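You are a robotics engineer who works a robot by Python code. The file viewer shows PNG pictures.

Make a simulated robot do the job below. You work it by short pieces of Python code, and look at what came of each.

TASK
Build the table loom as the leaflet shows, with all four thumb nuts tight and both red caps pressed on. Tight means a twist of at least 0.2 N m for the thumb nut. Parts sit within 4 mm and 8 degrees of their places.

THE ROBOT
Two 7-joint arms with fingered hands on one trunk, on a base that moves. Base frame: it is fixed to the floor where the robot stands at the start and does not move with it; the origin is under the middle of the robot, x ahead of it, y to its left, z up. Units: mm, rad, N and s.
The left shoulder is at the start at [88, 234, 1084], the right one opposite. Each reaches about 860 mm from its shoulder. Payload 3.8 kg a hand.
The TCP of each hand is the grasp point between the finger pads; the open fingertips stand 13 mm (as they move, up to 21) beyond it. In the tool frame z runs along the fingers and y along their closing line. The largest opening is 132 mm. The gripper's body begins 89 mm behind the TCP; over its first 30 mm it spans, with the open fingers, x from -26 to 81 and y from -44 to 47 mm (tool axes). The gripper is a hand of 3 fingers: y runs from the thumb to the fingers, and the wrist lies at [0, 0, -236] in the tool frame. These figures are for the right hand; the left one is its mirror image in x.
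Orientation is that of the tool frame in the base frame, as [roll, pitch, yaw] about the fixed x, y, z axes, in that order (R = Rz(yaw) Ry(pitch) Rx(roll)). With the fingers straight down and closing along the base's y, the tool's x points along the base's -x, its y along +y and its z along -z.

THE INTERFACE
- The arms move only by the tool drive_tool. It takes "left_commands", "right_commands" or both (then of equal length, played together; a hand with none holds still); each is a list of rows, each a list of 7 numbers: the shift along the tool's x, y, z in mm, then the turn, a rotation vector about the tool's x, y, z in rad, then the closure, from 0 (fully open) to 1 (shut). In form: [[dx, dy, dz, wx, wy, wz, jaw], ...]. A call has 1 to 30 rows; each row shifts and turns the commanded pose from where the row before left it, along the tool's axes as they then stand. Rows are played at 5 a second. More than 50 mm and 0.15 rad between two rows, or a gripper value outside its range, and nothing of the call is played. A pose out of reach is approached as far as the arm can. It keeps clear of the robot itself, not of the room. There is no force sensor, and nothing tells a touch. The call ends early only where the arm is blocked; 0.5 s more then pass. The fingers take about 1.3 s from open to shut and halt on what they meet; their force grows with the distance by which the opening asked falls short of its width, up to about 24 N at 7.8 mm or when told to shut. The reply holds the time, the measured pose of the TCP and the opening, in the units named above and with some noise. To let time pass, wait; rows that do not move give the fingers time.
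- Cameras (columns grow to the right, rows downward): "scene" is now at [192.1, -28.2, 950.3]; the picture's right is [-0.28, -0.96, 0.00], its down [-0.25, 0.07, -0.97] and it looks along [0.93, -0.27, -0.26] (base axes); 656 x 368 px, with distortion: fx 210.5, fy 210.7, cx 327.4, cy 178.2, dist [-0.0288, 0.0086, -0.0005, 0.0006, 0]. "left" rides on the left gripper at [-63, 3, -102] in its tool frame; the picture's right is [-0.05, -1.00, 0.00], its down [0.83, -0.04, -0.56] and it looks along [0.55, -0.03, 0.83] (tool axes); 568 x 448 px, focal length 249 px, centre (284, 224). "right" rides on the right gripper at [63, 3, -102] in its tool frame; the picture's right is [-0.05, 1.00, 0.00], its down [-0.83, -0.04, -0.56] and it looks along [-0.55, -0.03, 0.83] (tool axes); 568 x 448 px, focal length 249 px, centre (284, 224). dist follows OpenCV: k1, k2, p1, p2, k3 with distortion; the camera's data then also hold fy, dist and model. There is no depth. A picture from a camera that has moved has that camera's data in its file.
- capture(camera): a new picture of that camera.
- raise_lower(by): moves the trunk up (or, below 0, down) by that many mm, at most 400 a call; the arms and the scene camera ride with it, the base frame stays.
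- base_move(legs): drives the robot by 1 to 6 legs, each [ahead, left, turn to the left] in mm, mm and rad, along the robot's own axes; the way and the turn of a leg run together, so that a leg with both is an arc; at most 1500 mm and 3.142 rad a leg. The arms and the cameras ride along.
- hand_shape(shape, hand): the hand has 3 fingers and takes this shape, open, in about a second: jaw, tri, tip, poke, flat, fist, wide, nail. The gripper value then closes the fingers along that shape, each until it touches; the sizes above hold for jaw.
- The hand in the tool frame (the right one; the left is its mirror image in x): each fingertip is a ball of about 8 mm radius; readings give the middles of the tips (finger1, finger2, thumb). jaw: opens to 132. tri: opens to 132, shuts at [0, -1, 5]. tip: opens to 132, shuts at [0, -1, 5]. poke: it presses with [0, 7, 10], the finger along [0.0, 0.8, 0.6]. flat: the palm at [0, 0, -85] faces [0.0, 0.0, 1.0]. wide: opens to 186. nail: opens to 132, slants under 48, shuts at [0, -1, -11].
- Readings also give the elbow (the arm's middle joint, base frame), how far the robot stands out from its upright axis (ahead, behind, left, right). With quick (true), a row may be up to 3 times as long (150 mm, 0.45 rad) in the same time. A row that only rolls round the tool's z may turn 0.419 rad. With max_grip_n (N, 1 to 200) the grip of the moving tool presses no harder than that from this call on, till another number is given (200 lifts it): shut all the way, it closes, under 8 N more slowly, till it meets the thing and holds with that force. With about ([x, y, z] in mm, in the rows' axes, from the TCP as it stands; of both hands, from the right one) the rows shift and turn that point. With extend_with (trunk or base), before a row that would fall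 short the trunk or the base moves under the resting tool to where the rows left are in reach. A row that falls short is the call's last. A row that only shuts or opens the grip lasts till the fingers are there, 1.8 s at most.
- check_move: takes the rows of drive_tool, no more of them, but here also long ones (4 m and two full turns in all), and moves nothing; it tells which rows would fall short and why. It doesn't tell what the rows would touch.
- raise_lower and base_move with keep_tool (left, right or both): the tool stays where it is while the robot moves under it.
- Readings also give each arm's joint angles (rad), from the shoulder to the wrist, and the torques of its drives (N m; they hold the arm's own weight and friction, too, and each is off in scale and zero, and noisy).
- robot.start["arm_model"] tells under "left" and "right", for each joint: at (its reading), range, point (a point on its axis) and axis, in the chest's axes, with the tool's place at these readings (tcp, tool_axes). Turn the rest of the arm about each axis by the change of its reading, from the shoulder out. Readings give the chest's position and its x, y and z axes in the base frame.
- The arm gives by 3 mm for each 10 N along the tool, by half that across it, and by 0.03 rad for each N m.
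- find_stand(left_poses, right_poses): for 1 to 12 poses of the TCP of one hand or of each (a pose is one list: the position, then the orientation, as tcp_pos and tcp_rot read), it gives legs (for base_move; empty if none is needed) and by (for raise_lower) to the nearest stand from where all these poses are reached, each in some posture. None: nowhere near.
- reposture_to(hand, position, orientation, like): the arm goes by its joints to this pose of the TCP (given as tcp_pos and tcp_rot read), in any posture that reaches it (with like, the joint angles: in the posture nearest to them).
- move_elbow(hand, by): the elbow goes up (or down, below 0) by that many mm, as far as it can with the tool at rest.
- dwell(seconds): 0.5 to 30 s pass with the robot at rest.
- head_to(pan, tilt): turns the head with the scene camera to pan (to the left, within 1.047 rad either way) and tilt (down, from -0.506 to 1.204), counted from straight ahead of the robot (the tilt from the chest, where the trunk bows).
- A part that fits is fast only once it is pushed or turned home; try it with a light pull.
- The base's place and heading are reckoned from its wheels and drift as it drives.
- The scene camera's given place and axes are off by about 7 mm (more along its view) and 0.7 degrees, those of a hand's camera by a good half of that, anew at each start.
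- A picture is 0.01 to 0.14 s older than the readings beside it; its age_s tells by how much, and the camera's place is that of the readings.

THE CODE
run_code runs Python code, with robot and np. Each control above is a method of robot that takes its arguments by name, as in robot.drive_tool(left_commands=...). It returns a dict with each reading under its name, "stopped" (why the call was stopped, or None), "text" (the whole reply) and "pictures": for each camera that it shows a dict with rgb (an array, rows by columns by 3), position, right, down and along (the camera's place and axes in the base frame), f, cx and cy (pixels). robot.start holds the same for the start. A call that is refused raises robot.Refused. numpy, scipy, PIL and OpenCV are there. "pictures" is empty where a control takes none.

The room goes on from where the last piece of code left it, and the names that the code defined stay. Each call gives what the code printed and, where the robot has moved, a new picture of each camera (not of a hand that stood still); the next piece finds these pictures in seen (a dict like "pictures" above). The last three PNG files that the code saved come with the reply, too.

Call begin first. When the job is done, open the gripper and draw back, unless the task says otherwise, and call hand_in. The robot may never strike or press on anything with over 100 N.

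Request:
begin()

```text
The code runs in /workdir/runs/start0.
clock: 0.0
left_tcp_pos: [427.5, 222.1, 1083.3]
left_tcp_rot: [-3.14, -0.001, 3.14]
left_gripper_width: 132.0
left_shape: jaw
left_fingertips: [[-11.7, 73.4, 4.8], [12.2, 73.8, 5.4], [-0.6, -74.9, 3.7]]
left_joint angles: [2.112, 1.337, -0.904, 1.876, -1.112, 2.011, -0.394]
left_joint torques: [15.43, 2.61, 5.25, -2.23, -0.02, 0.02, -0.08]
left_elbow: [302.9, 455.2, 1178.1]
right_tcp_pos: [355.6, -106.2, 1087.1]
right_tcp_rot: [3.141, 0.001, -3.141]
right_gripper_width: 132.1
right_shape: jaw
right_fingertips: [[11.6, 73.6, 5.1], [-12.1, 73.9, 4.7], [0.0, -75.1, 4.3]]
right_joint angles: [2.159, 1.005, -0.773, 2.021, 2.129, -2.011, 0.127]
right_joint torques: [12.39, 1.36, 3.94, -3.16, 0.16, 0.07, 0.1]
right_elbow: [365.6, -372.6, 1181.3]
trunk travel left (down, up): [-375.0, 107.0]
robot x, y, heading: [1.3, -2.6, 0.002]
stands out: [516.0, 280.0, 527.0, 443.0]
chest position: [41.3, -0.6, 1074.1]
chest axes: [[0.8929, 0.0, -0.4503], [0.0, 1.0, 0.0], [0.4503, 0.0, 0.8929]]
head pan, tilt: [-0.283, 0.258]
at 0 s; pictures: scene, right, left
```

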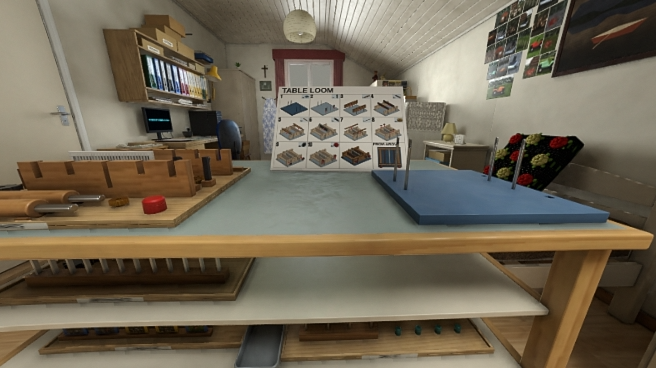

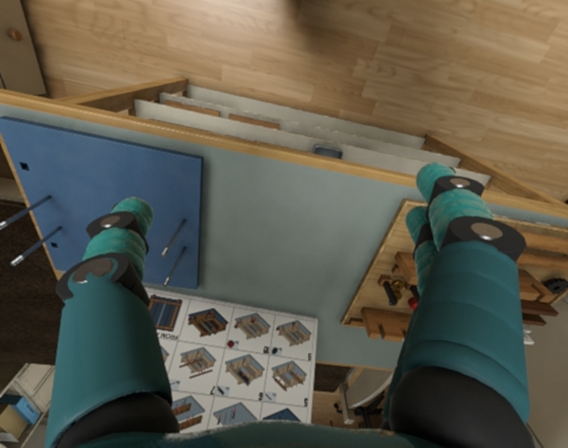

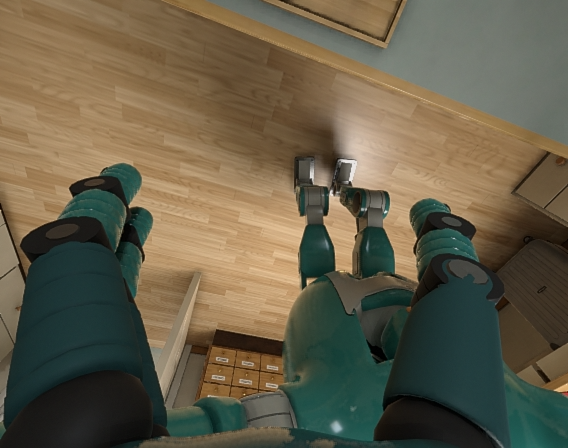

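```python
import numpy as np, cv2, json
from PIL import Image
s=robot.start
for k,v in s.items():
    if k not in('pictures','text'): print(k,v)
for c,p in s['pictures'].items():
    print(c,{k:(v if k!='rgb' else v.shape) for k,v in p.items()})
im=Image.fromarray(s['pictures']['scene']['rgb'])
im.crop((260,75,420,180)).resize((1280,840),Image.LANCZOS).save('a.png')
im.resize((1312,736),Image.LANCZOS).save('b.png')
import time
print([m for m in dir(robot) if not m.startswith('_')])
```

```text
stopped None
clock 0.0
left_tcp_pos [427.5, 222.1, 1083.3]
left_tcp_rot [-3.14, -0.001, 3.14]
left_gripper_width 132.0
left_shape jaw
left_fingertips [[-11.7, 73.4, 4.8], [12.2, 73.8, 5.4], [-0.6, -74.9, 3.7]]
left_joint angles [2.112, 1.337, -0.904, 1.876, -1.112, 2.011, -0.394]
left_joint torques [15.43, 2.61, 5.25, -2.23, -0.02, 0.02, -0.08]
left_elbow [302.9, 455.2, 1178.1]
right_tcp_pos [355.6, -106.2, 1087.1]
right_tcp_rot [3.141, 0.001, -3.141]
right_gripper_width 132.1
right_shape jaw
right_fingertips [[11.6, 73.6, 5.1], [-12.1, 73.9, 4.7], [0.0, -75.1, 4.3]]
right_joint angles [2.159, 1.005, -0.773, 2.021, 2.129, -2.011, 0.127]
right_joint torques [12.39, 1.36, 3.94, -3.16, 0.16, 0.07, 0.1]
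right_elbow [365.6, -372.6, 1181.3]
trunk travel left (down, up) [-375.0, 107.0]
robot x, y, heading [1.3, -2.6, 0.002]
stands out [516.0, 280.0, 527.0, 443.0]
chest position [41.3, -0.6, 1074.1]
chest axes [[0.8929, 0.0, -0.4503], [0.0, 1.0, 0.0], [0.4503, 0.0, 0.8929]]
head pan, tilt [-0.283, 0.258]
arm_model {'left': {'at': [2.11185, 1.3371, -0.90443, 1.87553, -1.11247, 2.00992, -0.39444], 'range': [[-1.15192, 2.96706], [-0.40143, 2.56563], [-2.56563, 2.56563], [0.03491, 2.51327], [-2.86234, 2.86234], [-2.00713, 2.00713], [-3.00197, 3.00197]], 'point': [[20.0, 173.9, 0.0], [37.5, 233.8, 29.5], [79.7, 305.8, 78.3], [185.8, 455.0, 213.6], [211.8, 390.7, 285.3], [235.8, 221.6, 393.8], [260.6, 221.6, 344.7]], 'axis': [[0.0, -0.9553, -0.2955], [-0.515, -0.2533, 0.8189], [-0.4361, -0.745, -0.5047], [0.861, -0.1823, -0.4748], [-0.1188, 0.8356, -0.5363], [0.8245, 0.384, 0.4156], [-0.4502, 0.0002, 0.8929]], 'slides': [False, False, False, False, False, False, False], 'tcp': [342.2, 221.6, 182.8], 'tool_axes': [[-0.8929, 0.0002, -0.4502], [0.0003, 1.0, -0.0001], [0.4502, -0.0002, -0.8929]]}, 'right': {'at': [2.15984, 1.00566, -0.77301, 2.02022, 2.12913, -2.00992, 0.12776], 'range': [[-1.15192, 2.96706], [-0.40143, 2.56563], [-2.56563, 2.56563], [0.03491, 2.51327], [-2.86234, 2.86234], [-2.00713, 2.00713], [-3.00197, 3.00197]], 'point': [[20.0, -173.9, 0.0], [37.0, -233.5, 30.3], [98.2, -281.4, 87.9], [240.4, -370.6, 241.6], [229.0, -288.5, 297.1], [169.5, -106.9, 363.6], [194.2, -106.8, 314.5]], 'axis': [[0.0, -0.9553, 0.2955], [0.5555, -0.2457, -0.7944], [0.6329, -0.4946, 0.5956], [-0.7739, -0.4252, 0.4693], [-0.294, 0.8976, 0.3283], [0.8857, 0.1268, 0.4466], [0.4502, 0.0003, -0.8929]], 'slides': [False, False, False, False, False, False, False], 'tcp': [275.9, -106.8, 152.5],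 'tool_axes': [[-0.8929, 0.0007, -0.4502], [0.0004, 1.0, 0.0006], [0.4502, 0.0003, -0.8929]]}}
scene {'position': array([192.1, -28.2, 950.3]), 'right': array([-0.2782, -0.9605,  0.    ]), 'down': array([-0.2451,  0.071 , -0.9669]), 'along': array([ 0.9287, -0.269 , -0.2551]), 'f': 210.5, 'cx': 327.4, 'cy': 178.2, 'fy': 210.7, 'dist': array([-0.0288,  0.0086, -0.0005,  0.0006,  0.    ]), 'model': 'radial', 'age_s': 0.039, 'rgb': (368, 656, 3)}
right {'position': array([ 293.3, -104.7, 1188.2]), 'right': array([5.380e-02, 9.985e-01, 1.000e-04]), 'down': array([ 0.831 , -0.0448,  0.5546]), 'along': array([ 0.5538, -0.0297, -0.8321]), 'f': 248.9, 'cx': 284.0, 'cy': 224.0, 'age_s': 0.024, 'rgb': (448, 568, 3)}
left {'position': array([ 492.6,  225.2, 1183.6]), 'right': array([ 5.180e-02, -9.987e-01, -2.000e-04]), 'down': array([-0.8312, -0.0432,  0.5542]), 'along': array([-0.5535, -0.0286, -0.8324]), 'f': 248.9, 'cx': 284.0, 'cy': 224.0, 'age_s': 0.048, 'rgb': (448, 568, 3)}
['Refused', 'start']
at 0 s; pictures: a.png, b.png
```

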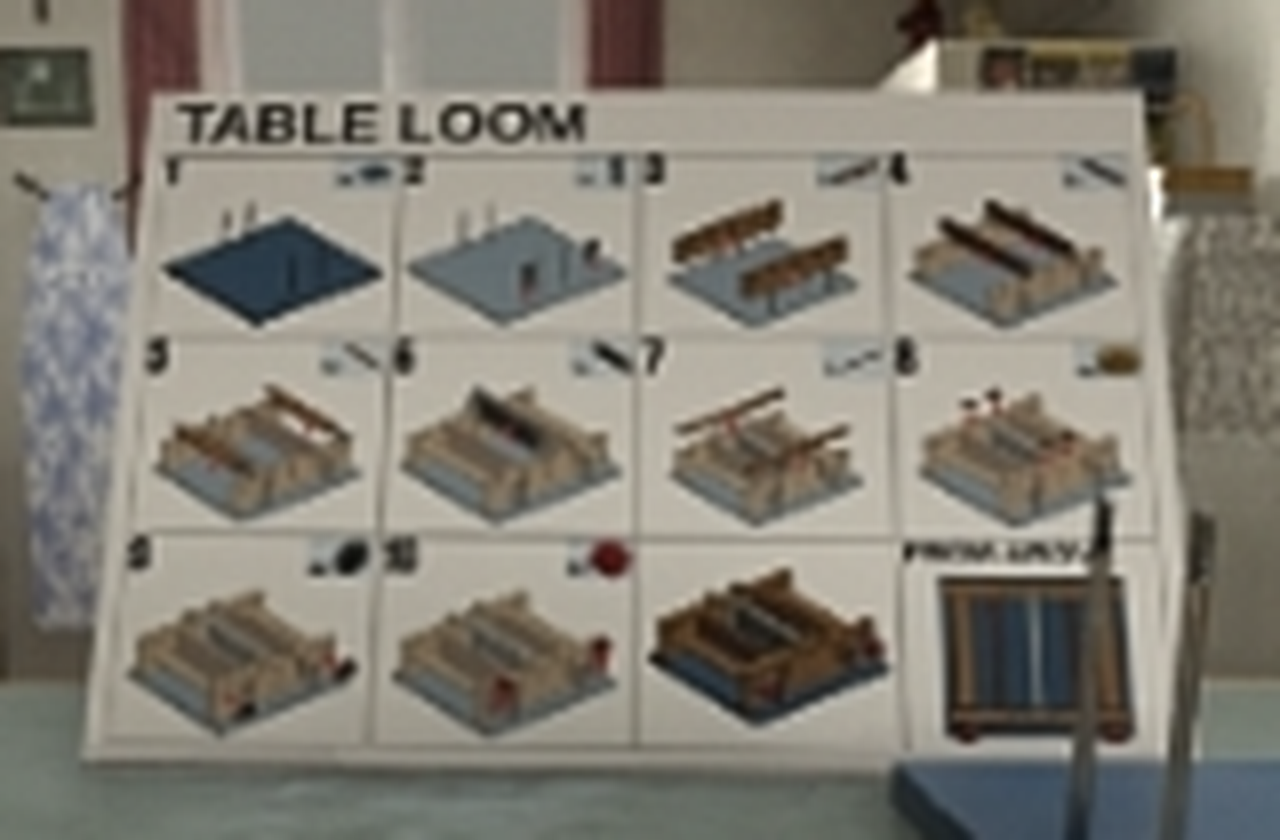

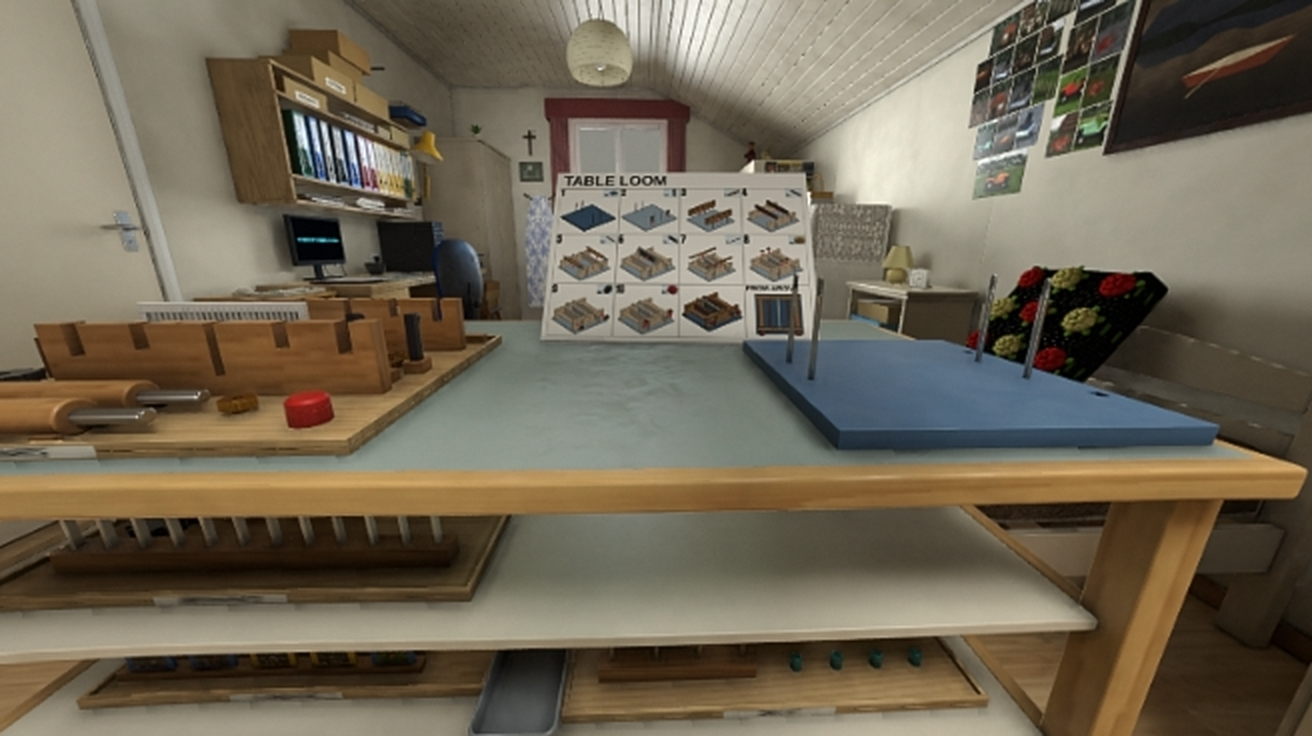

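```python
lib = r'''
import numpy as np, cv2, time, pickle
from PIL import Image, ImageDraw
from scipy.spatial.transform import Rotation as Rot
np.set_printoptions(precision=3, suppress=True, linewidth=160)
def rpy2R(r): return Rot.from_euler('xyz',r).as_matrix()
def R2rpy(R): return Rot.from_matrix(R).as_euler('xyz')
def Rz(a): return Rot.from_rotvec([0,0,a]).as_matrix()
def Rx(a): return Rot.from_rotvec([a,0,0]).as_matrix()
def Ry(a): return Rot.from_rotvec([0,a,0]).as_matrix()
def unit(v):
    v=np.array(v,float); return v/np.linalg.norm(v)
def camR(p): return np.array([p['right'],p['down'],p['along']],float).T
def ray(p,u,v):
    fy=p.get('fy',p['f'])
    if p.get('dist') is not None:
        K=np.array([[p['f'],0,p['cx']],[0,fy,p['cy']],[0,0,1.]])
        x,y=cv2.undistortPoints(np.array([[[u,v]]],float),K,np.array(p['dist'],float))[0,0]
    else:
        x,y=(u-p['cx'])/p['f'],(v-p['cy'])/fy
    d=camR(p)@np.array([x,y,1.]); return np.array(p['position'],float),d/np.linalg.norm(d)
def onz(p,u,v,z):
    o,d=ray(p,u,v); return o+d*(z-o[2])/d[2]
def proj(p,X):
    X=np.atleast_2d(np.array(X,float)); q=(X-np.array(p['position']))@camR(p)
    fy=p.get('fy',p['f'])
    if p.get('dist') is not None:
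        K=np.array([[p['f'],0,p['cx']],[0,fy,p['cy']],[0,0,1.]])
        r=cv2.projectPoints(q,np.zeros(3),np.zeros(3),K,np.array(p['dist'],float))[0][:,0]
    else: r=np.stack([p['cx']+p['f']*q[:,0]/q[:,2],p['cy']+fy*q[:,1]/q[:,2]],1)
    return r if len(r)>1 else r[0]
def tri(obs):
    A=np.zeros((3,3));b=np.zeros(3)
    for p,u,v in obs:
        o,d=ray(p,u,v);M=np.eye(3)-np.outer(d,d);A+=M;b+=M@o
    X=np.linalg.solve(A,b)
    return X,[np.round(proj(p,X)-[u,v],1) for p,u,v in obs]
def zoom(p,box=None,k=3,name='a.png',step=None,gain=1.0,marks=None,lines=None):
    rgb=p['rgb'] if isinstance(p,dict) else p
    if box is None: box=(0,0,rgb.shape[1],rgb.shape[0])
    x0,y0,x1,y1=[int(round(b)) for b in box]
    im=Image.fromarray(np.clip(255*(rgb/255.)**(1/gain),0,255).astype(np.uint8)).crop((x0,y0,x1,y1)).resize((int((x1-x0)*k),int((y1-y0)*k)),Image.BICUBIC)
    d=ImageDraw.Draw(im)
    if step:
        for x in range(-(-x0//step)*step,x1,step):
            X=(x-x0+.5)*k; d.line([(X,0),(X,8)],fill=(255,255,0)); d.text((X+2,8),str(x),fill=(255,255,0))
            for y in range(-(-y0//step)*step,y1,step):
                Y=(y-y0+.5)*k; d.line([(X-2,Y),(X+2,Y)],fill=(255,255,0)); d.line([(X,Y-2),(X,Y+2)],fill=(255,255,0))
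        for y in range(-(-y0//step)*step,y1,step):
            Y=(y-y0+.5)*k; d.line([(0,Y),(8,Y)],fill=(255,255,0)); d.text((10,Y-5),str(y),fill=(255,255,0))
    if marks is not None:
        for m in np.atleast_2d(marks):
            X,Y=(m[0]-x0+.5)*k,(m[1]-y0+.5)*k; d.ellipse([X-3,Y-3,X+3,Y+3],outline=(0,255,0))
    if lines is not None:
        for L in lines:
            d.line([((m[0]-x0+.5)*k,(m[1]-y0+.5)*k) for m in L],fill=(0,255,0))
    if name: im.save(name)
    return im
'''
open('lib.py','w').write(lib); exec(lib)
P0=robot.start['pictures']
for uv in [(0,250),(652,242),(419,222),(608,218),(372,171),(472,170),(271,170),(175,226),(250,168)]:
    print(uv,onz(P0['scene'],*uv,850))
print(tri([(P0['scene'],419,216),(P0['right'],202,157)]))
print(tri([(P0['scene'],372,171),(P0['right'],198,288)]))
print(tri([(P0['scene'],271,170),(P0['right'],317,318)]))
r=robot.head_to(pan=0.45,tilt=0.3)
print(r['text']); print(r.keys())
```

```text
(0, 250) [409.711 188.505 850.   ]
(652, 242) [ 267.687 -345.238  850.   ]
(419, 222) [ 357.796 -176.097  850.   ]
(608, 218) [ 305.833 -382.349  850.   ]
(372, 171) [ 588.734 -242.812  850.   ]
(472, 170) [ 536.053 -461.49   850.   ]
(271, 170) [659.413 -34.551 850.   ]
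(175, 226) [417.984  67.006 850.   ]
(250, 168) [694.826  11.457 850.   ]
(array([ 411.742, -229.214,  825.192]), [array([3.7, 0.4]), array([2.9, 1.8])])
(array([ 692.695, -304.903,  822.913]), [array([1.9, 0.1]), array([2.4, 0.8])])
(array([823.657, -44.77 , 812.85 ]), [array([2.8, 0.4]), array([3.4, 0.7])])
clock: 1.5
left_tcp_pos: [427.5, 222.1, 1083.3]
left_tcp_rot: [-3.14, -0.001, 3.14]
left_gripper_width: 132.0
left_shape: jaw
left_fingertips: [[-11.7, 73.4, 4.8], [12.2, 73.8, 5.4], [-0.6, -74.9, 3.7]]
left_joint angles: [2.112, 1.337, -0.904, 1.876, -1.112, 2.011, -0.394]
left_joint torques: [15.32, 2.6, 5.34, -2.24, -0.03, 0.01, -0.1]
left_elbow: [302.9, 455.2, 1178.1]
right_tcp_pos: [355.6, -106.2, 1087.1]
right_tcp_rot: [3.141, 0.001, -3.141]
right_gripper_width: 132.1
right_shape: jaw
right_fingertips: [[11.6, 73.6, 5.1], [-12.1, 73.9, 4.7], [0.0, -75.1, 4.3]]
right_joint angles: [2.159, 1.005, -0.773, 2.021, 2.129, -2.011, 0.127]
right_joint torques: [12.3, 1.35, 4.0, -3.04, 0.16, 0.05, 0.09]
right_elbow: [365.6, -372.6, 1181.3]
trunk travel left (down, up): [-375.0, 107.0]
robot x, y, heading: [1.3, -2.6, 0.002]
stands out: [516.0, 280.0, 527.0, 443.0]
chest position: [41.3, -0.6, 1074.1]
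chest axes: [[0.8929, 0.0, -0.4503], [0.0, 1.0, 0.0], [0.4503, 0.0, 0.8929]]
head pan, tilt: [0.45, 0.302]
dict_keys(['stopped', 'text', 'clock', 'left_tcp_pos', 'left_tcp_rot', 'left_gripper_width', 'left_shape', 'left_fingertips', 'left_joint angles', 'left_joint torques', 'left_elbow', 'right_tcp_pos', 'right_tcp_rot', 'right_gripper_width', 'right_shape', 'right_fingertips', 'right_joint angles', 'right_joint torques', 'right_elbow', 'trunk travel left (down, up)', 'robot x, y, heading', 'stands out', 'chest position', 'chest axes', 'head pan, tilt', 'pictures'])
at 1 s; pictures: scene
```

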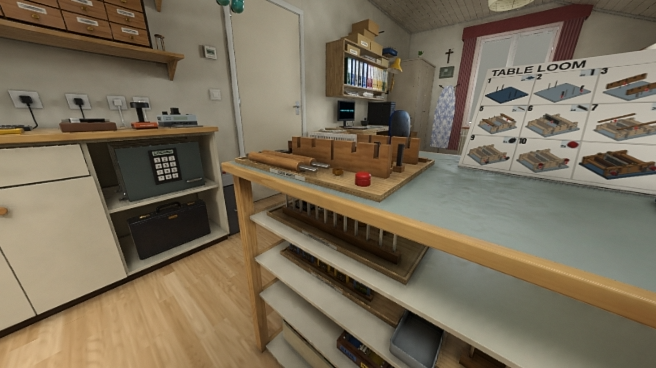

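```python
lib2 = r'''
S={'last':None,'jaw':{'left':0.0,'right':0.0}}
def upd(r):
    S['last']=r
    if r.get('stopped'): print('STOPPED:',r['stopped'])
    return r
def pose(h):
    r=S['last']; return np.array(r[h+'_tcp_pos'],float), rpy2R(r[h+'_tcp_rot'])
def st(hs=('left','right')):
    r=S['last']
    if isinstance(hs,str): hs=[hs]
    for h in hs:
        print(h,r[h+'_tcp_pos'],r[h+'_tcp_rot'],'w',r[h+'_gripper_width'],r[h+'_shape'],'q',r[h+'_joint angles'],'elb',r[h+'_elbow'])
    print('t',r['clock'],'base',r['robot x, y, heading'],'trunk',r['trunk travel left (down, up)'],'chest',r['chest position'])
def rows_between(p0,R0,p1,R1,jaw,step=40,rstep=0.12,n=None):
    rv=Rot.from_matrix(R0.T@R1).as_rotvec()
    if n is None: n=max(1,int(np.ceil(max(np.linalg.norm(p1-p0)/step,np.linalg.norm(rv)/rstep))))
    rows=[];R=R0.copy()
    for i in range(n):
        d=R.T@((p1-p0)/n); rows.append([float(x) for x in (*d,*(rv/n),jaw)]); R=R@Rot.from_rotvec(rv/n).as_matrix()
    return rows
def play(h,rows,**kw):
    r=None
    for i in range(0,len(rows),30):
        r=upd(robot.drive_tool(**{h+'_commands':rows[i:i+30]},**kw))
        if r.get('stopped'): break
    S['jaw'][h]=rows[-1][6]
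    return r
def goto(h,p=None,R=None,jaw=None,step=40,rstep=0.12,quiet=False,**kw):
    p0,R0=pose(h)
    p=p0 if p is None else np.array(p,float); R=R0 if R is None else R
    jaw=S['jaw'][h] if jaw is None else jaw
    r=play(h,rows_between(p0,R0,p,R,jaw,step,rstep),**kw)
    p1,R1=pose(h); e=p1-p; er=Rot.from_matrix(R1@R.T).as_rotvec()
    if not quiet or np.linalg.norm(e)>3: print('goto',h,p1,'err',e,er,'w',r[h+'_gripper_width'])
    return r
def chk(h,p,R):
    p0,R0=pose(h)
    rows=rows_between(p0,R0,np.array(p,float),R,S['jaw'][h],n=10)
    return robot.check_move(**{h+'_commands':rows})['text']
def cap(c):
    r=robot.capture(camera=c); 
    if 'left_tcp_pos' in r: S['last']=r
    return r['pictures'][c]
RD=np.diag([-1.,1,-1])
'''
open('lib2.py','w').write(lib2); exec(lib2)
upd(r)
upd(robot.raise_lower(by=107)); st()
print(S['last']['text'])
r=upd(robot.head_to(pan=-0.1,tilt=0.5))
print(robot.capture(camera='right')['text'])
```

```text
left [431.3, 221.6, 1186.3] [-3.14, -0.008, -3.141] w 132.0 jaw q [1.724, 1.131, -0.916, 1.651, -1.262, 2.007, -0.559] elb [263.3, 433.5, 1290.3]
right [357.5, -106.9, 1189.7] [3.138, -0.003, 3.141] w 132.1 jaw q [1.775, 0.894, -0.82, 1.845, 1.976, -2.005, -0.093] elb [308.2, -367.4, 1291.5]
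t 3.4 base [1.3, -2.6, 0.002] trunk [-482.0, 0.0] chest [-16.8, 0.8, 1183.5]
clock: 3.4
left_tcp_pos: [431.3, 221.6, 1186.3]
left_tcp_rot: [-3.14, -0.008, -3.141]
left_gripper_width: 132.0
left_shape: jaw
left_fingertips: [[-11.7, 73.4, 4.8], [12.2, 73.8, 5.4], [-0.6, -74.9, 3.7]]
left_joint angles: [1.724, 1.131, -0.916, 1.651, -1.262, 2.007, -0.559]
left_joint torques: [18.54, 4.33, 5.92, -1.05, 0.12, 0.08, -0.07]
left_elbow: [263.3, 433.5, 1290.3]
right_tcp_pos: [357.5, -106.9, 1189.7]
right_tcp_rot: [3.138, -0.003, 3.141]
right_gripper_width: 132.1
right_shape: jaw
right_fingertips: [[11.6, 73.6, 5.1], [-12.1, 73.9, 4.7], [0.0, -75.1, 4.3]]
right_joint angles: [1.775, 0.894, -0.82, 1.845, 1.976, -2.005, -0.093]
right_joint torques: [14.21, 2.84, 4.82, -2.01, 0.25, -0.09, 0.13]
right_elbow: [308.2, -367.4, 1291.5]
trunk travel left (down, up): [-482.0, 0.0]
robot x, y, heading: [1.3, -2.6, 0.002]
stands out: [519.0, 280.0, 506.0, 439.0]
chest position: [-16.8, 0.8, 1183.5]
chest axes: [[0.9928, 0.0, -0.1202], [0.0, 1.0, -0.0001], [0.1202, 0.0001, 0.9928]]
head pan, tilt: [0.45, 0.302]
taken
at 5 s; pictures: scene, right, left
```

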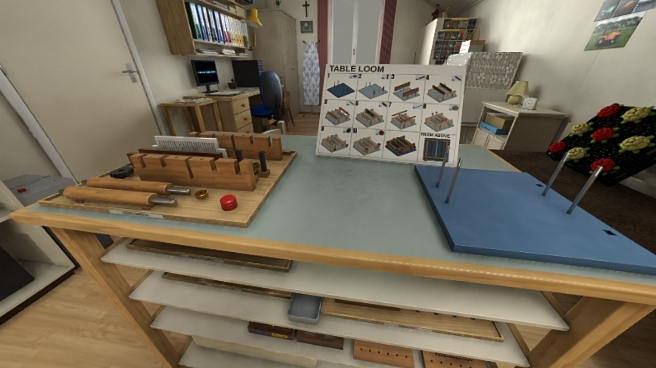

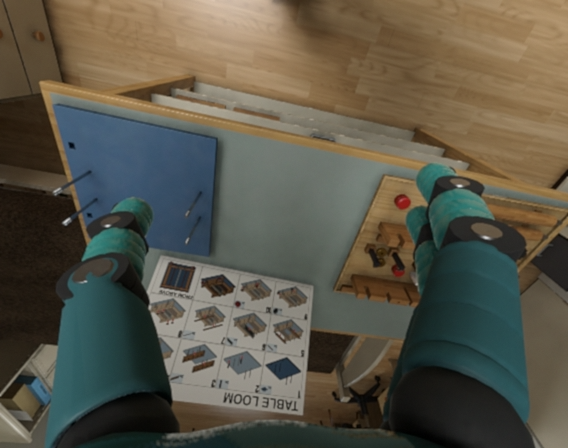

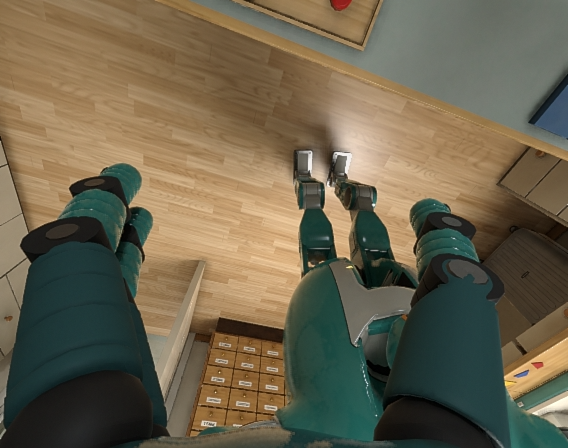

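```python
P1=dict(seen)
zoom(P1['right'],(20,60,420,420),3,'a.png',step=20)
zoom(P1['scene'],None,2,'b.png',step=40)
for c in P1: print(c,{k:v for k,v in P1[c].items() if k!='rgb'})
print(tri([(P1['right'],41,82),(P0['scene'],654,235)]))
print(tri([(P1['right'],217,138),(P0['scene'],419,216),(P1['scene'],454,245),(P0['right'],202,157)]))
print(tri([(P1['right'],402,201),(P0['scene'],154,202),(P1['scene'],228,201)]))
for uv in [(41,82),(217,124),(400,163),(560,198)]: print(onz(P1['right'],*uv,812))
for uv in [(12,213),(300,254),(650,295)]: print(onz(P1['scene'],*uv,812))
```

```text
scene {'position': array([ 205.9,   -9.9, 1067.5]), 'right': array([-0.1  , -0.995,  0.   ]), 'down': array([-0.475,  0.048, -0.879]), 'along': array([ 0.874, -0.088, -0.477]), 'f': 210.5, 'cx': 327.4, 'cy': 178.2, 'fy': 210.7, 'dist': array([-0.029,  0.009, -0.001,  0.001,  0.   ]), 'model': 'radial', 'age_s': 0.054}
right {'position': array([ 293.6, -105.5, 1294.3]), 'right': array([0.053, 0.999, 0.003]), 'down': array([ 0.829, -0.046,  0.557]), 'along': array([ 0.557, -0.027, -0.83 ]), 'f': 248.9, 'cx': 284.0, 'cy': 224.0, 'age_s': 0.039}
left {'position': array([ 492.9,  224.5, 1290.2]), 'right': array([ 0.053, -0.999,  0.   ]), 'down': array([-0.829, -0.044,  0.558]), 'along': array([-0.557, -0.03 , -0.83 ]), 'f': 248.9, 'cx': 284.0, 'cy': 224.0, 'age_s': 0.029}
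(array([ 308.538, -519.041,  805.553]), [array([0.9, 0.8]), array([2.2, 0.3])])
(array([ 413.355, -230.115,  824.525]), [array([2.3, 1.1]), array([3.3, 0.2]), array([3.7, 1.8]), array([2.7, 2.7])])
(array([559.025, 142.911, 831.834]), [array([ 5.6, -0.3]), array([ 3.8, -0.4]), array([3.3, 1.2])])
[ 307.049 -514.246  812.   ]
[ 389.361 -232.281  812.   ]
[482.616 119.148 812.   ]
[581.879 485.851 812.   ]
[592.142 579.317 812.   ]
[435.944   9.16  812.   ]
[ 324.433 -431.654  812.   ]
at 5 s; pictures: a.png, b.png
```

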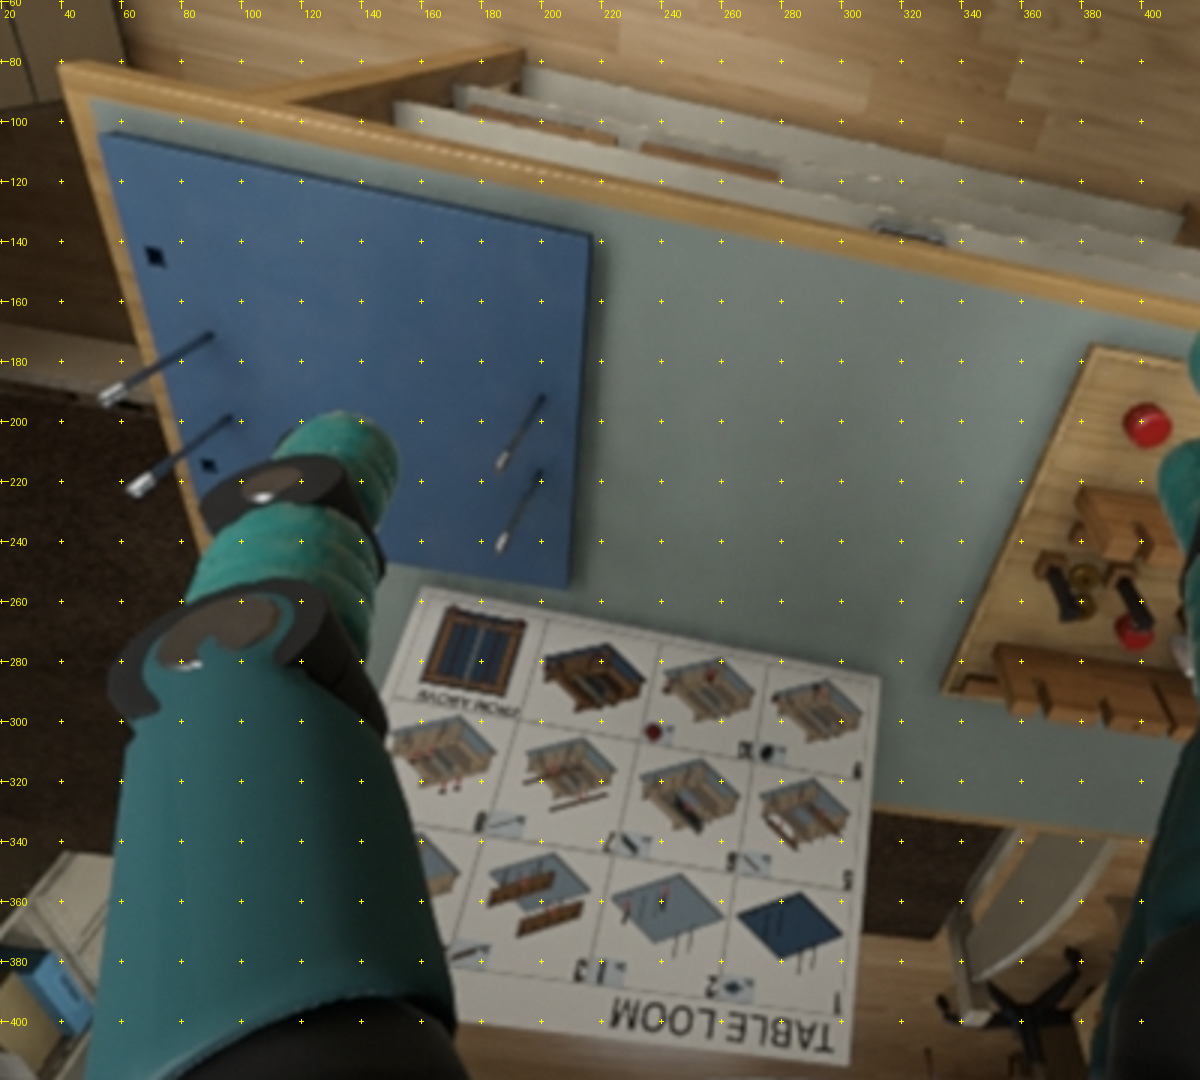

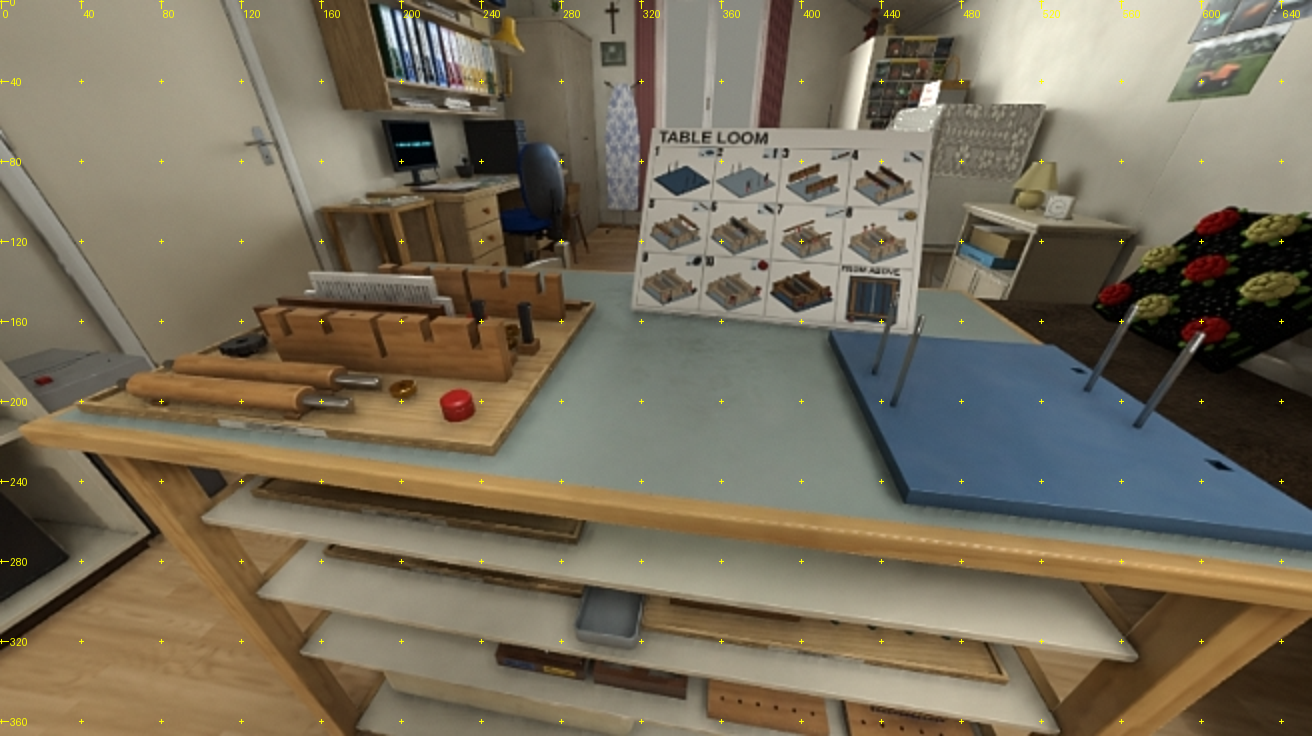

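```python
r=upd(robot.base_move(legs=[[60,0,-0.268]])); st(); print(r['stands out'])
r=upd(robot.head_to(pan=0,tilt=0.45))
```

```text
left [534.0, 90.0, 1188.3] [-3.14, -0.001, 2.869] w 132.0 jaw q [1.728, 1.133, -0.915, 1.655, -1.26, 2.009, -0.557] elb [432.3, 336.8, 1289.8]
right [374.5, -205.9, 1193.5] [3.139, 0.001, 2.872] w 132.1 jaw q [1.78, 0.895, -0.819, 1.847, 1.977, -2.005, -0.089] elb [254.6, -443.8, 1289.9]
t 6.5 base [56.6, -8.8, -0.267] trunk [-482.0, 0.0] chest [42.1, -3.1, 1182.9]
[517.0, 280.0, 506.0, 439.0]
at 8 s; pictures: scene, right, left
```

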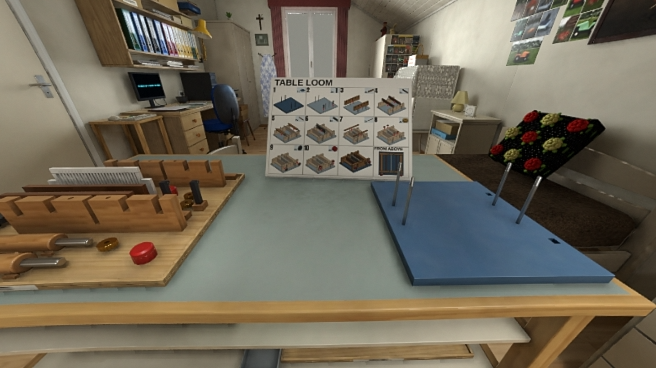

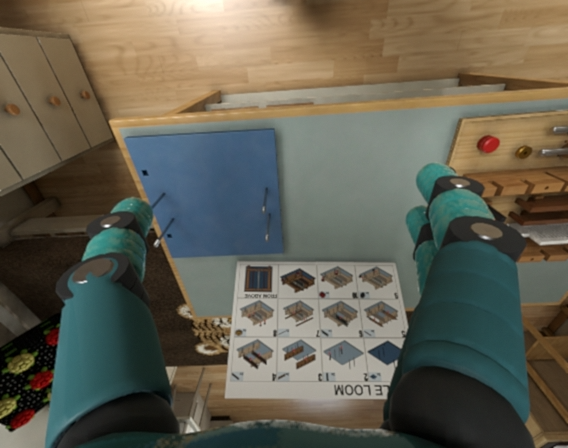

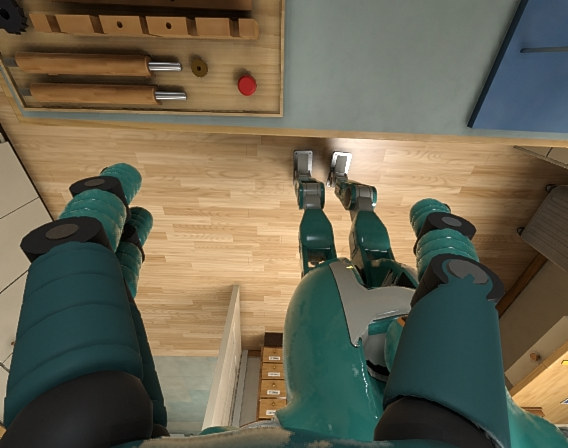

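```python
lib3 = r'''
TH=-0.268; RT=Rz(TH)   # table frame -> base frame
def pose(h):
    r=S['last']; return RT.T@np.array(r[h+'_tcp_pos'],float), RT.T@rpy2R(r[h+'_tcp_rot'])
def cv(p):
    q=dict(p)
    for k in('position','right','down','along'): q[k]=RT.T@np.array(p[k],float)
    return q
def cap(c):
    r=robot.capture(camera=c)
    if 'left_tcp_pos' in r: S['last']=r
    q=cv(r['pictures'][c]); q['cam']=c
    if c!='scene': q['tcp']=pose(c)
    q['base']=S['last']['robot x, y, heading']
    return q
def st(hs=('left','right')):
    r=S['last']
    if isinstance(hs,str): hs=[hs]
    for h in hs:
        p,R=pose(h)
        print(h,p.round(1),'x',R[:,0].round(3),'z',R[:,2].round(3),'w',r[h+'_gripper_width'],r[h+'_shape'],'q',r[h+'_joint angles'],'elb',(RT.T@r[h+'_elbow']).round())
    b=r['robot x, y, heading']
    print('t',r['clock'],'base',(RT.T@[b[0],b[1],0])[:2].round(1),round(b[2]-TH,3),'trunk',r['trunk travel left (down, up)'],'chest',(RT.T@r['chest position']).round())
def bpose(p,R): return [float(x) for x in (*(RT@np.array(p,float)),*R2rpy(RT@R))]
def repost(h,p,R,like=None):
    b=bpose(p,R); kw={} if like is None else {'like':[float(x) for x in like]}
    r=upd(robot.reposture_to(hand=h,position=b[:3],orientation=b[3:],**kw)); st(h); return r
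'''
open('lib3.py','w').write(lib3); exec(lib3)
P2={c:cv(seen[c]) for c in seen}
st()
for a,b in [((273,78),(404,397)),((409,79),(225,398)),((265,177),(396,263)),((412,180),(237,262))]:
    print(tri([(P2['scene'],*a),(P2['right'],*b)]))
print(tri([(P2['scene'],371,182),(P2['right'],283,253)]))
print(tri([(P2['scene'],414,278),(P2['right'],274,129)]))
print(tri([(P2['scene'],614,276),(P2['right'],125,138)]))
print(tri([(P2['scene'],143,249),(P2['right'],488,144),(P2['left'],247,86)]))
Rf=np.array([[0,0,1],[0,1,0],[-1,0,0.]])
print(chk('left',[700,60,1030],Rf))
```

```text
left [ 490.8  228.6 1188.5] x [-1.     0.005  0.   ] z [-0.    -0.002 -1.   ] w 132.0 jaw q [1.728, 1.133, -0.915, 1.655, -1.262, 2.009, -0.557] elb [ 328.  439. 1290.]
right [ 415.4  -99.1 1193.8] x [-1.     0.002 -0.003] z [ 0.003  0.003 -1.   ] w 132.1 jaw q [1.78, 0.895, -0.819, 1.847, 1.977, -2.005, -0.089] elb [ 365. -362. 1292.]
t 7.6 base [57.   6.5] 0.001 trunk [-482.0, 0.0] chest [  41.    8. 1183.]
(array([ 974.613,  150.427, 1062.522]), [array([7. , 2.4]), array([11. ,  2.5])])
(array([ 943.763, -243.869, 1065.01 ]), [array([3.2, 0.8]), array([4.2, 1.7])])
(array([822.726, 182.866, 805.494]), [array([1.9, 0.7]), array([2.4, 0.4])])
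(array([ 793.317, -237.487,  809.299]), [array([2. , 0.7]), array([1.9, 0.9])])
(array([ 760.1  , -114.601,  819.987]), [array([2.1, 0.8]), array([2.2, 0.9])])
(array([ 462.602, -115.873,  823.185]), [array([3.2, 1.9]), array([2. , 1.5])])
(array([ 462.241, -392.382,  825.2  ]), [array([3.3, 1.3]), array([1.3, 1.2])])
(array([510.167, 289.127, 826.945]), [array([4.9, 2.5]), array([5.9, 1. ]), array([1.2, 0.8])])
every row is in reach
left fingertips at the last pose, as now bent (base frame): [[715.0, -57.0, 1042.0], [715.0, -56.0, 1018.0], [674.0, -200.0, 1030.0]]
at 8 s; pictures: scene
```

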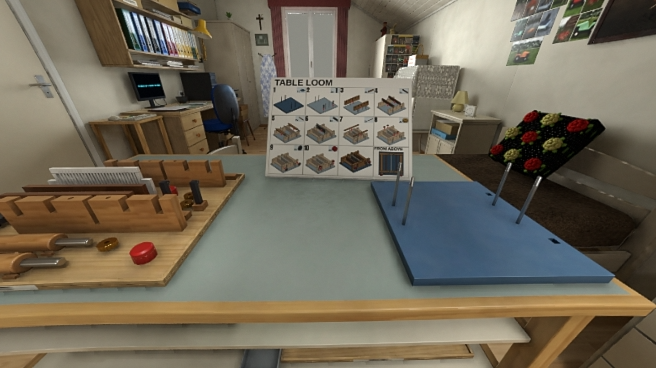

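```python
goto('left',[650,150,1150],Rf)
goto('left',[790,60,1060],Rf)
st('left')
L1=cap('left'); zoom(L1,None,2,'a.png')
```

```text
goto left [ 635.844  154.281 1154.9  ] err [-14.156   4.281   4.9  ] [-0.002  0.119  0.012] w 132.0
goto left [ 791.033   62.707 1060.8  ] err [1.033 2.707 0.8  ] [ 0.001 -0.003  0.001] w 132.0
left [ 791.    62.7 1060.8] x [ 0.003  0.001 -1.   ] z [1.    0.001 0.003] w 132.0 jaw q [2.028, 0.276, -2.492, 1.318, -2.85, 1.094, 1.11] elb [ 394.  180. 1281.]
t 15.5 base [57.   6.5] 0.001 trunk [-482.0, 0.0] chest [  41.    7. 1184.]
at 15 s; pictures: scene, left, a.png
```

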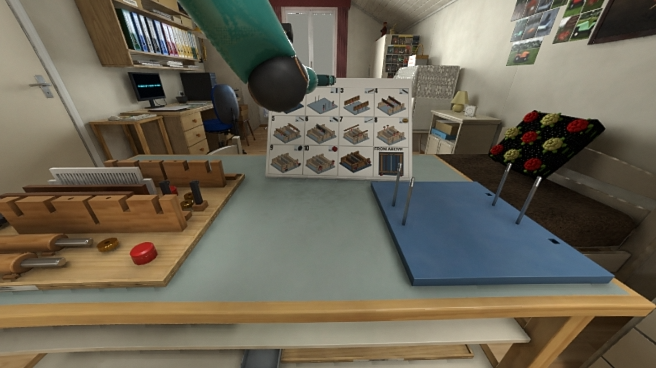

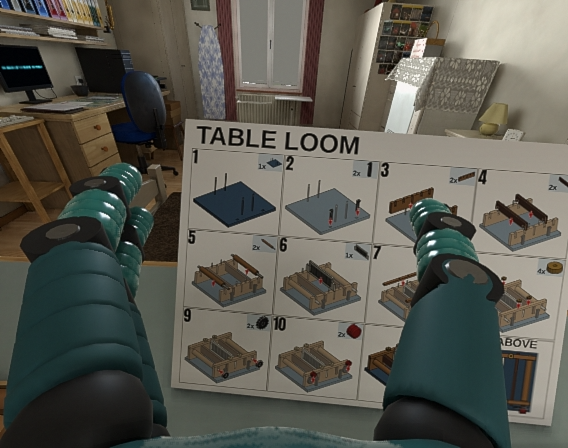

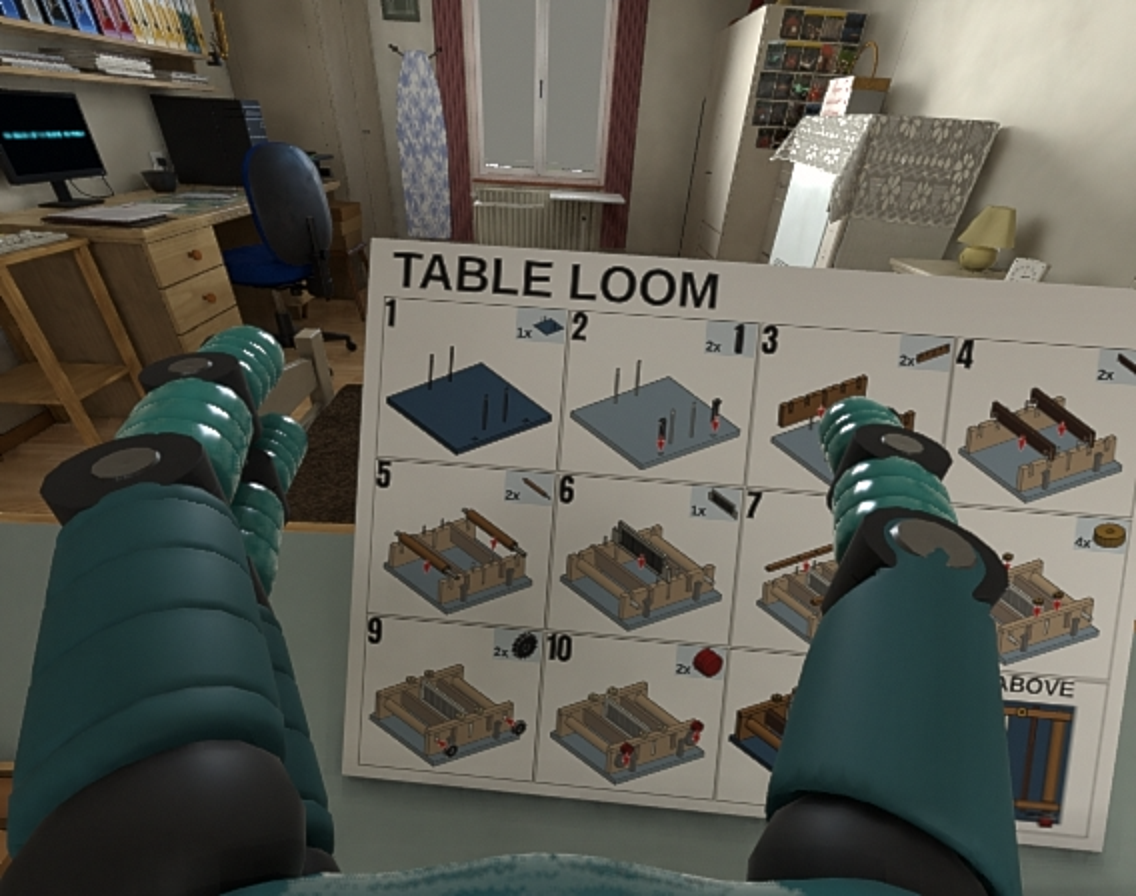

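```python
goto('left',[790,-110,1060],Rf)
st('left')
L2=cap('left'); zoom(L2,None,2,'a.png',step=40); zoom(L1,None,2,'b.png',step=40)
```

```text
goto left [ 788.826 -104.859 1056.5  ] err [-1.174  5.141 -3.5  ] [ 0.001 -0.002 -0.001] w 132.0
left [ 788.8 -104.9 1056.5] x [ 0.002  0.001 -1.   ] z [ 1.    -0.001  0.002] w 132.0 jaw q [1.897, -0.112, -2.351, 0.707, -2.567, 0.965, 0.723] elb [ 366.   75. 1196.]
t 16.9 base [57.   6.5] 0.001 trunk [-482.0, 0.0] chest [  41.    9. 1183.]
at 17 s; pictures: scene, left, a.png, b.png
```

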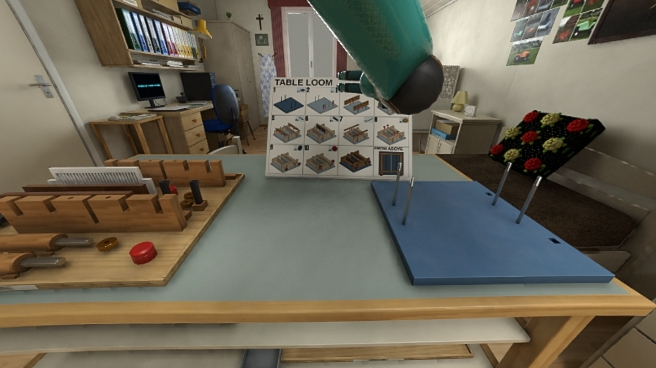

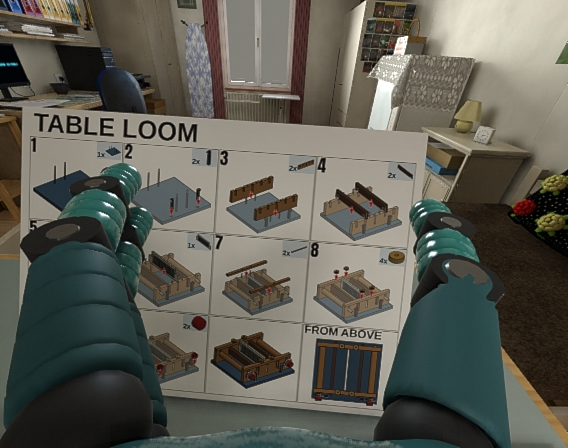

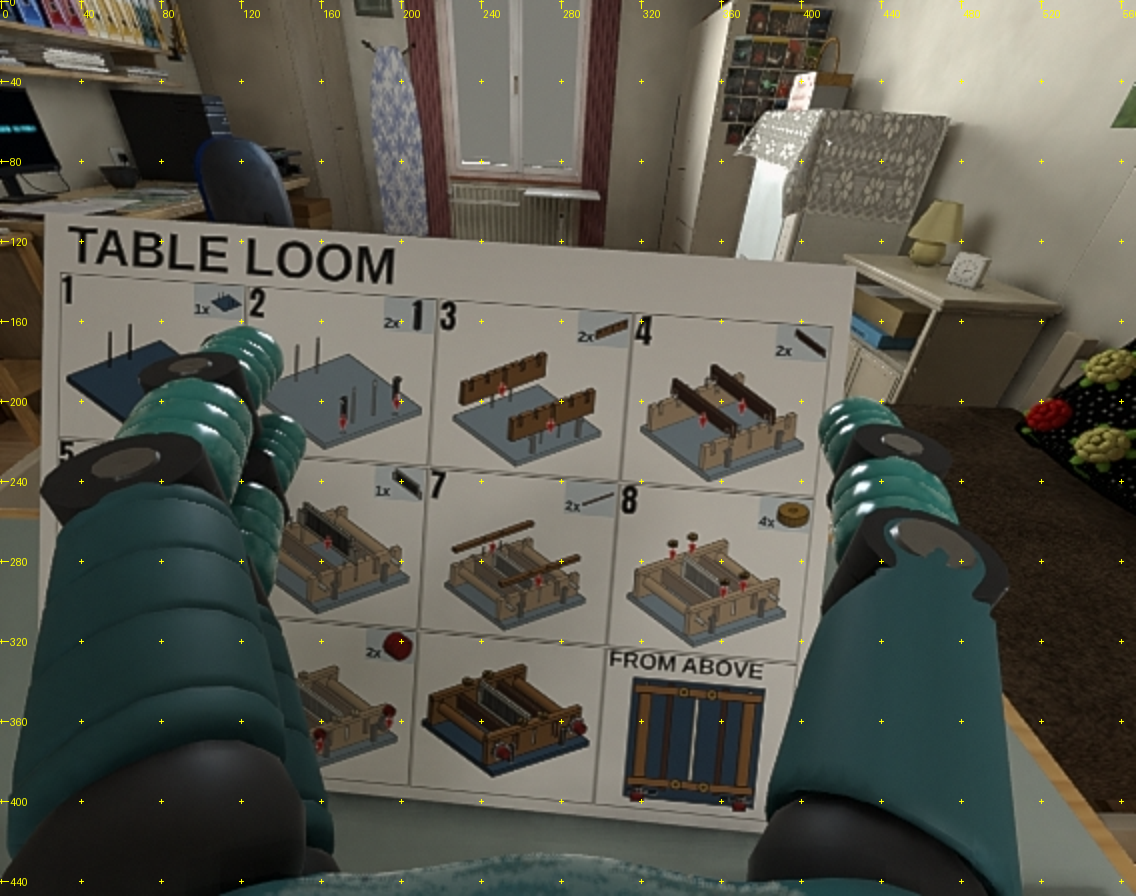

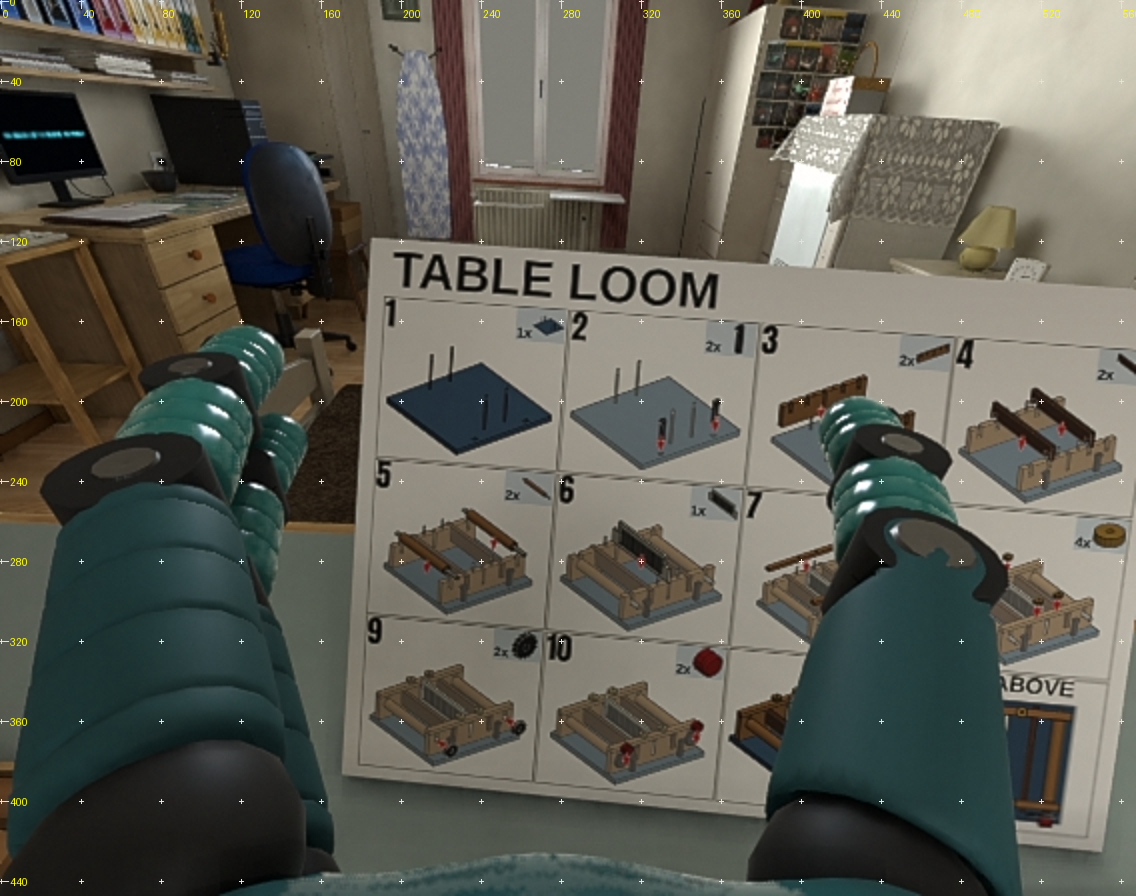

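```python
f=lambda a:(a[0]/2-.5,a[1]/2-.5)
prs=[((371,238),(46,213)),((385,297),(61,272)),((760,323),(437,299)),((954,338),(633,313)),((715,798),(411,785)),((729,646),(419,631)),((743,489),(428,467))]
X=[]
for a,b in prs:
    x,e=tri([(L1,*f(a)),(L2,*f(b))]); print(x,e); X.append(x)
X=np.array(X); c=X.mean(0); u,s_,vt=np.linalg.svd(X-c); n=vt[2]*np.sign(-vt[2][0]); print(n,s_)
def onplane(p,u,v,c,n):
    o,d=ray(p,u,v); return o+d*((c-o)@n)/(d@n)
LTL=onplane(L1,*f((371,238)),c,n);LBL=onplane(L1,*f((343,774)),c,n);LTR=onplane(L2,*f((855,266)),c,n);LBR=onplane(L1,*f((1103,850)),c,n)
print(LTL,LTR,LBL,LBR); LN=n
```

```text
[ 975.398  171.107 1063.161] [array([0. , 0.3]), array([-0.1, -0.3])]
[ 958.666  162.435 1037.291] [array([ 0. , -0.1]), array([-0. ,  0.1])]
[ 944.228  -37.08  1037.857] [array([-0. ,  0.1]), array([-0. , -0.2])]
[ 938.467 -137.373 1037.273] [array([-0. , -0.1]), array([0. , 0.1])]
[813.989 -29.971 811.573] [array([-0.,  0.]), array([-0.,  0.])]
[857.262 -32.213 886.563] [array([0. , 0.4]), array([ 0. , -0.4])]
[901.607 -34.419 961.64 ] [array([ 0. , -0.4]), array([-0.1,  0.5])]
[-0.862  0.061  0.503] [324.845 218.546   1.337]
[ 974.973  170.923 1063.551] [ 945.978 -245.931 1064.199] [824.217 180.355 803.791] [ 796.159 -238.923  806.34 ]
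at 17 s; pictures: none, as the robot has not moved
```

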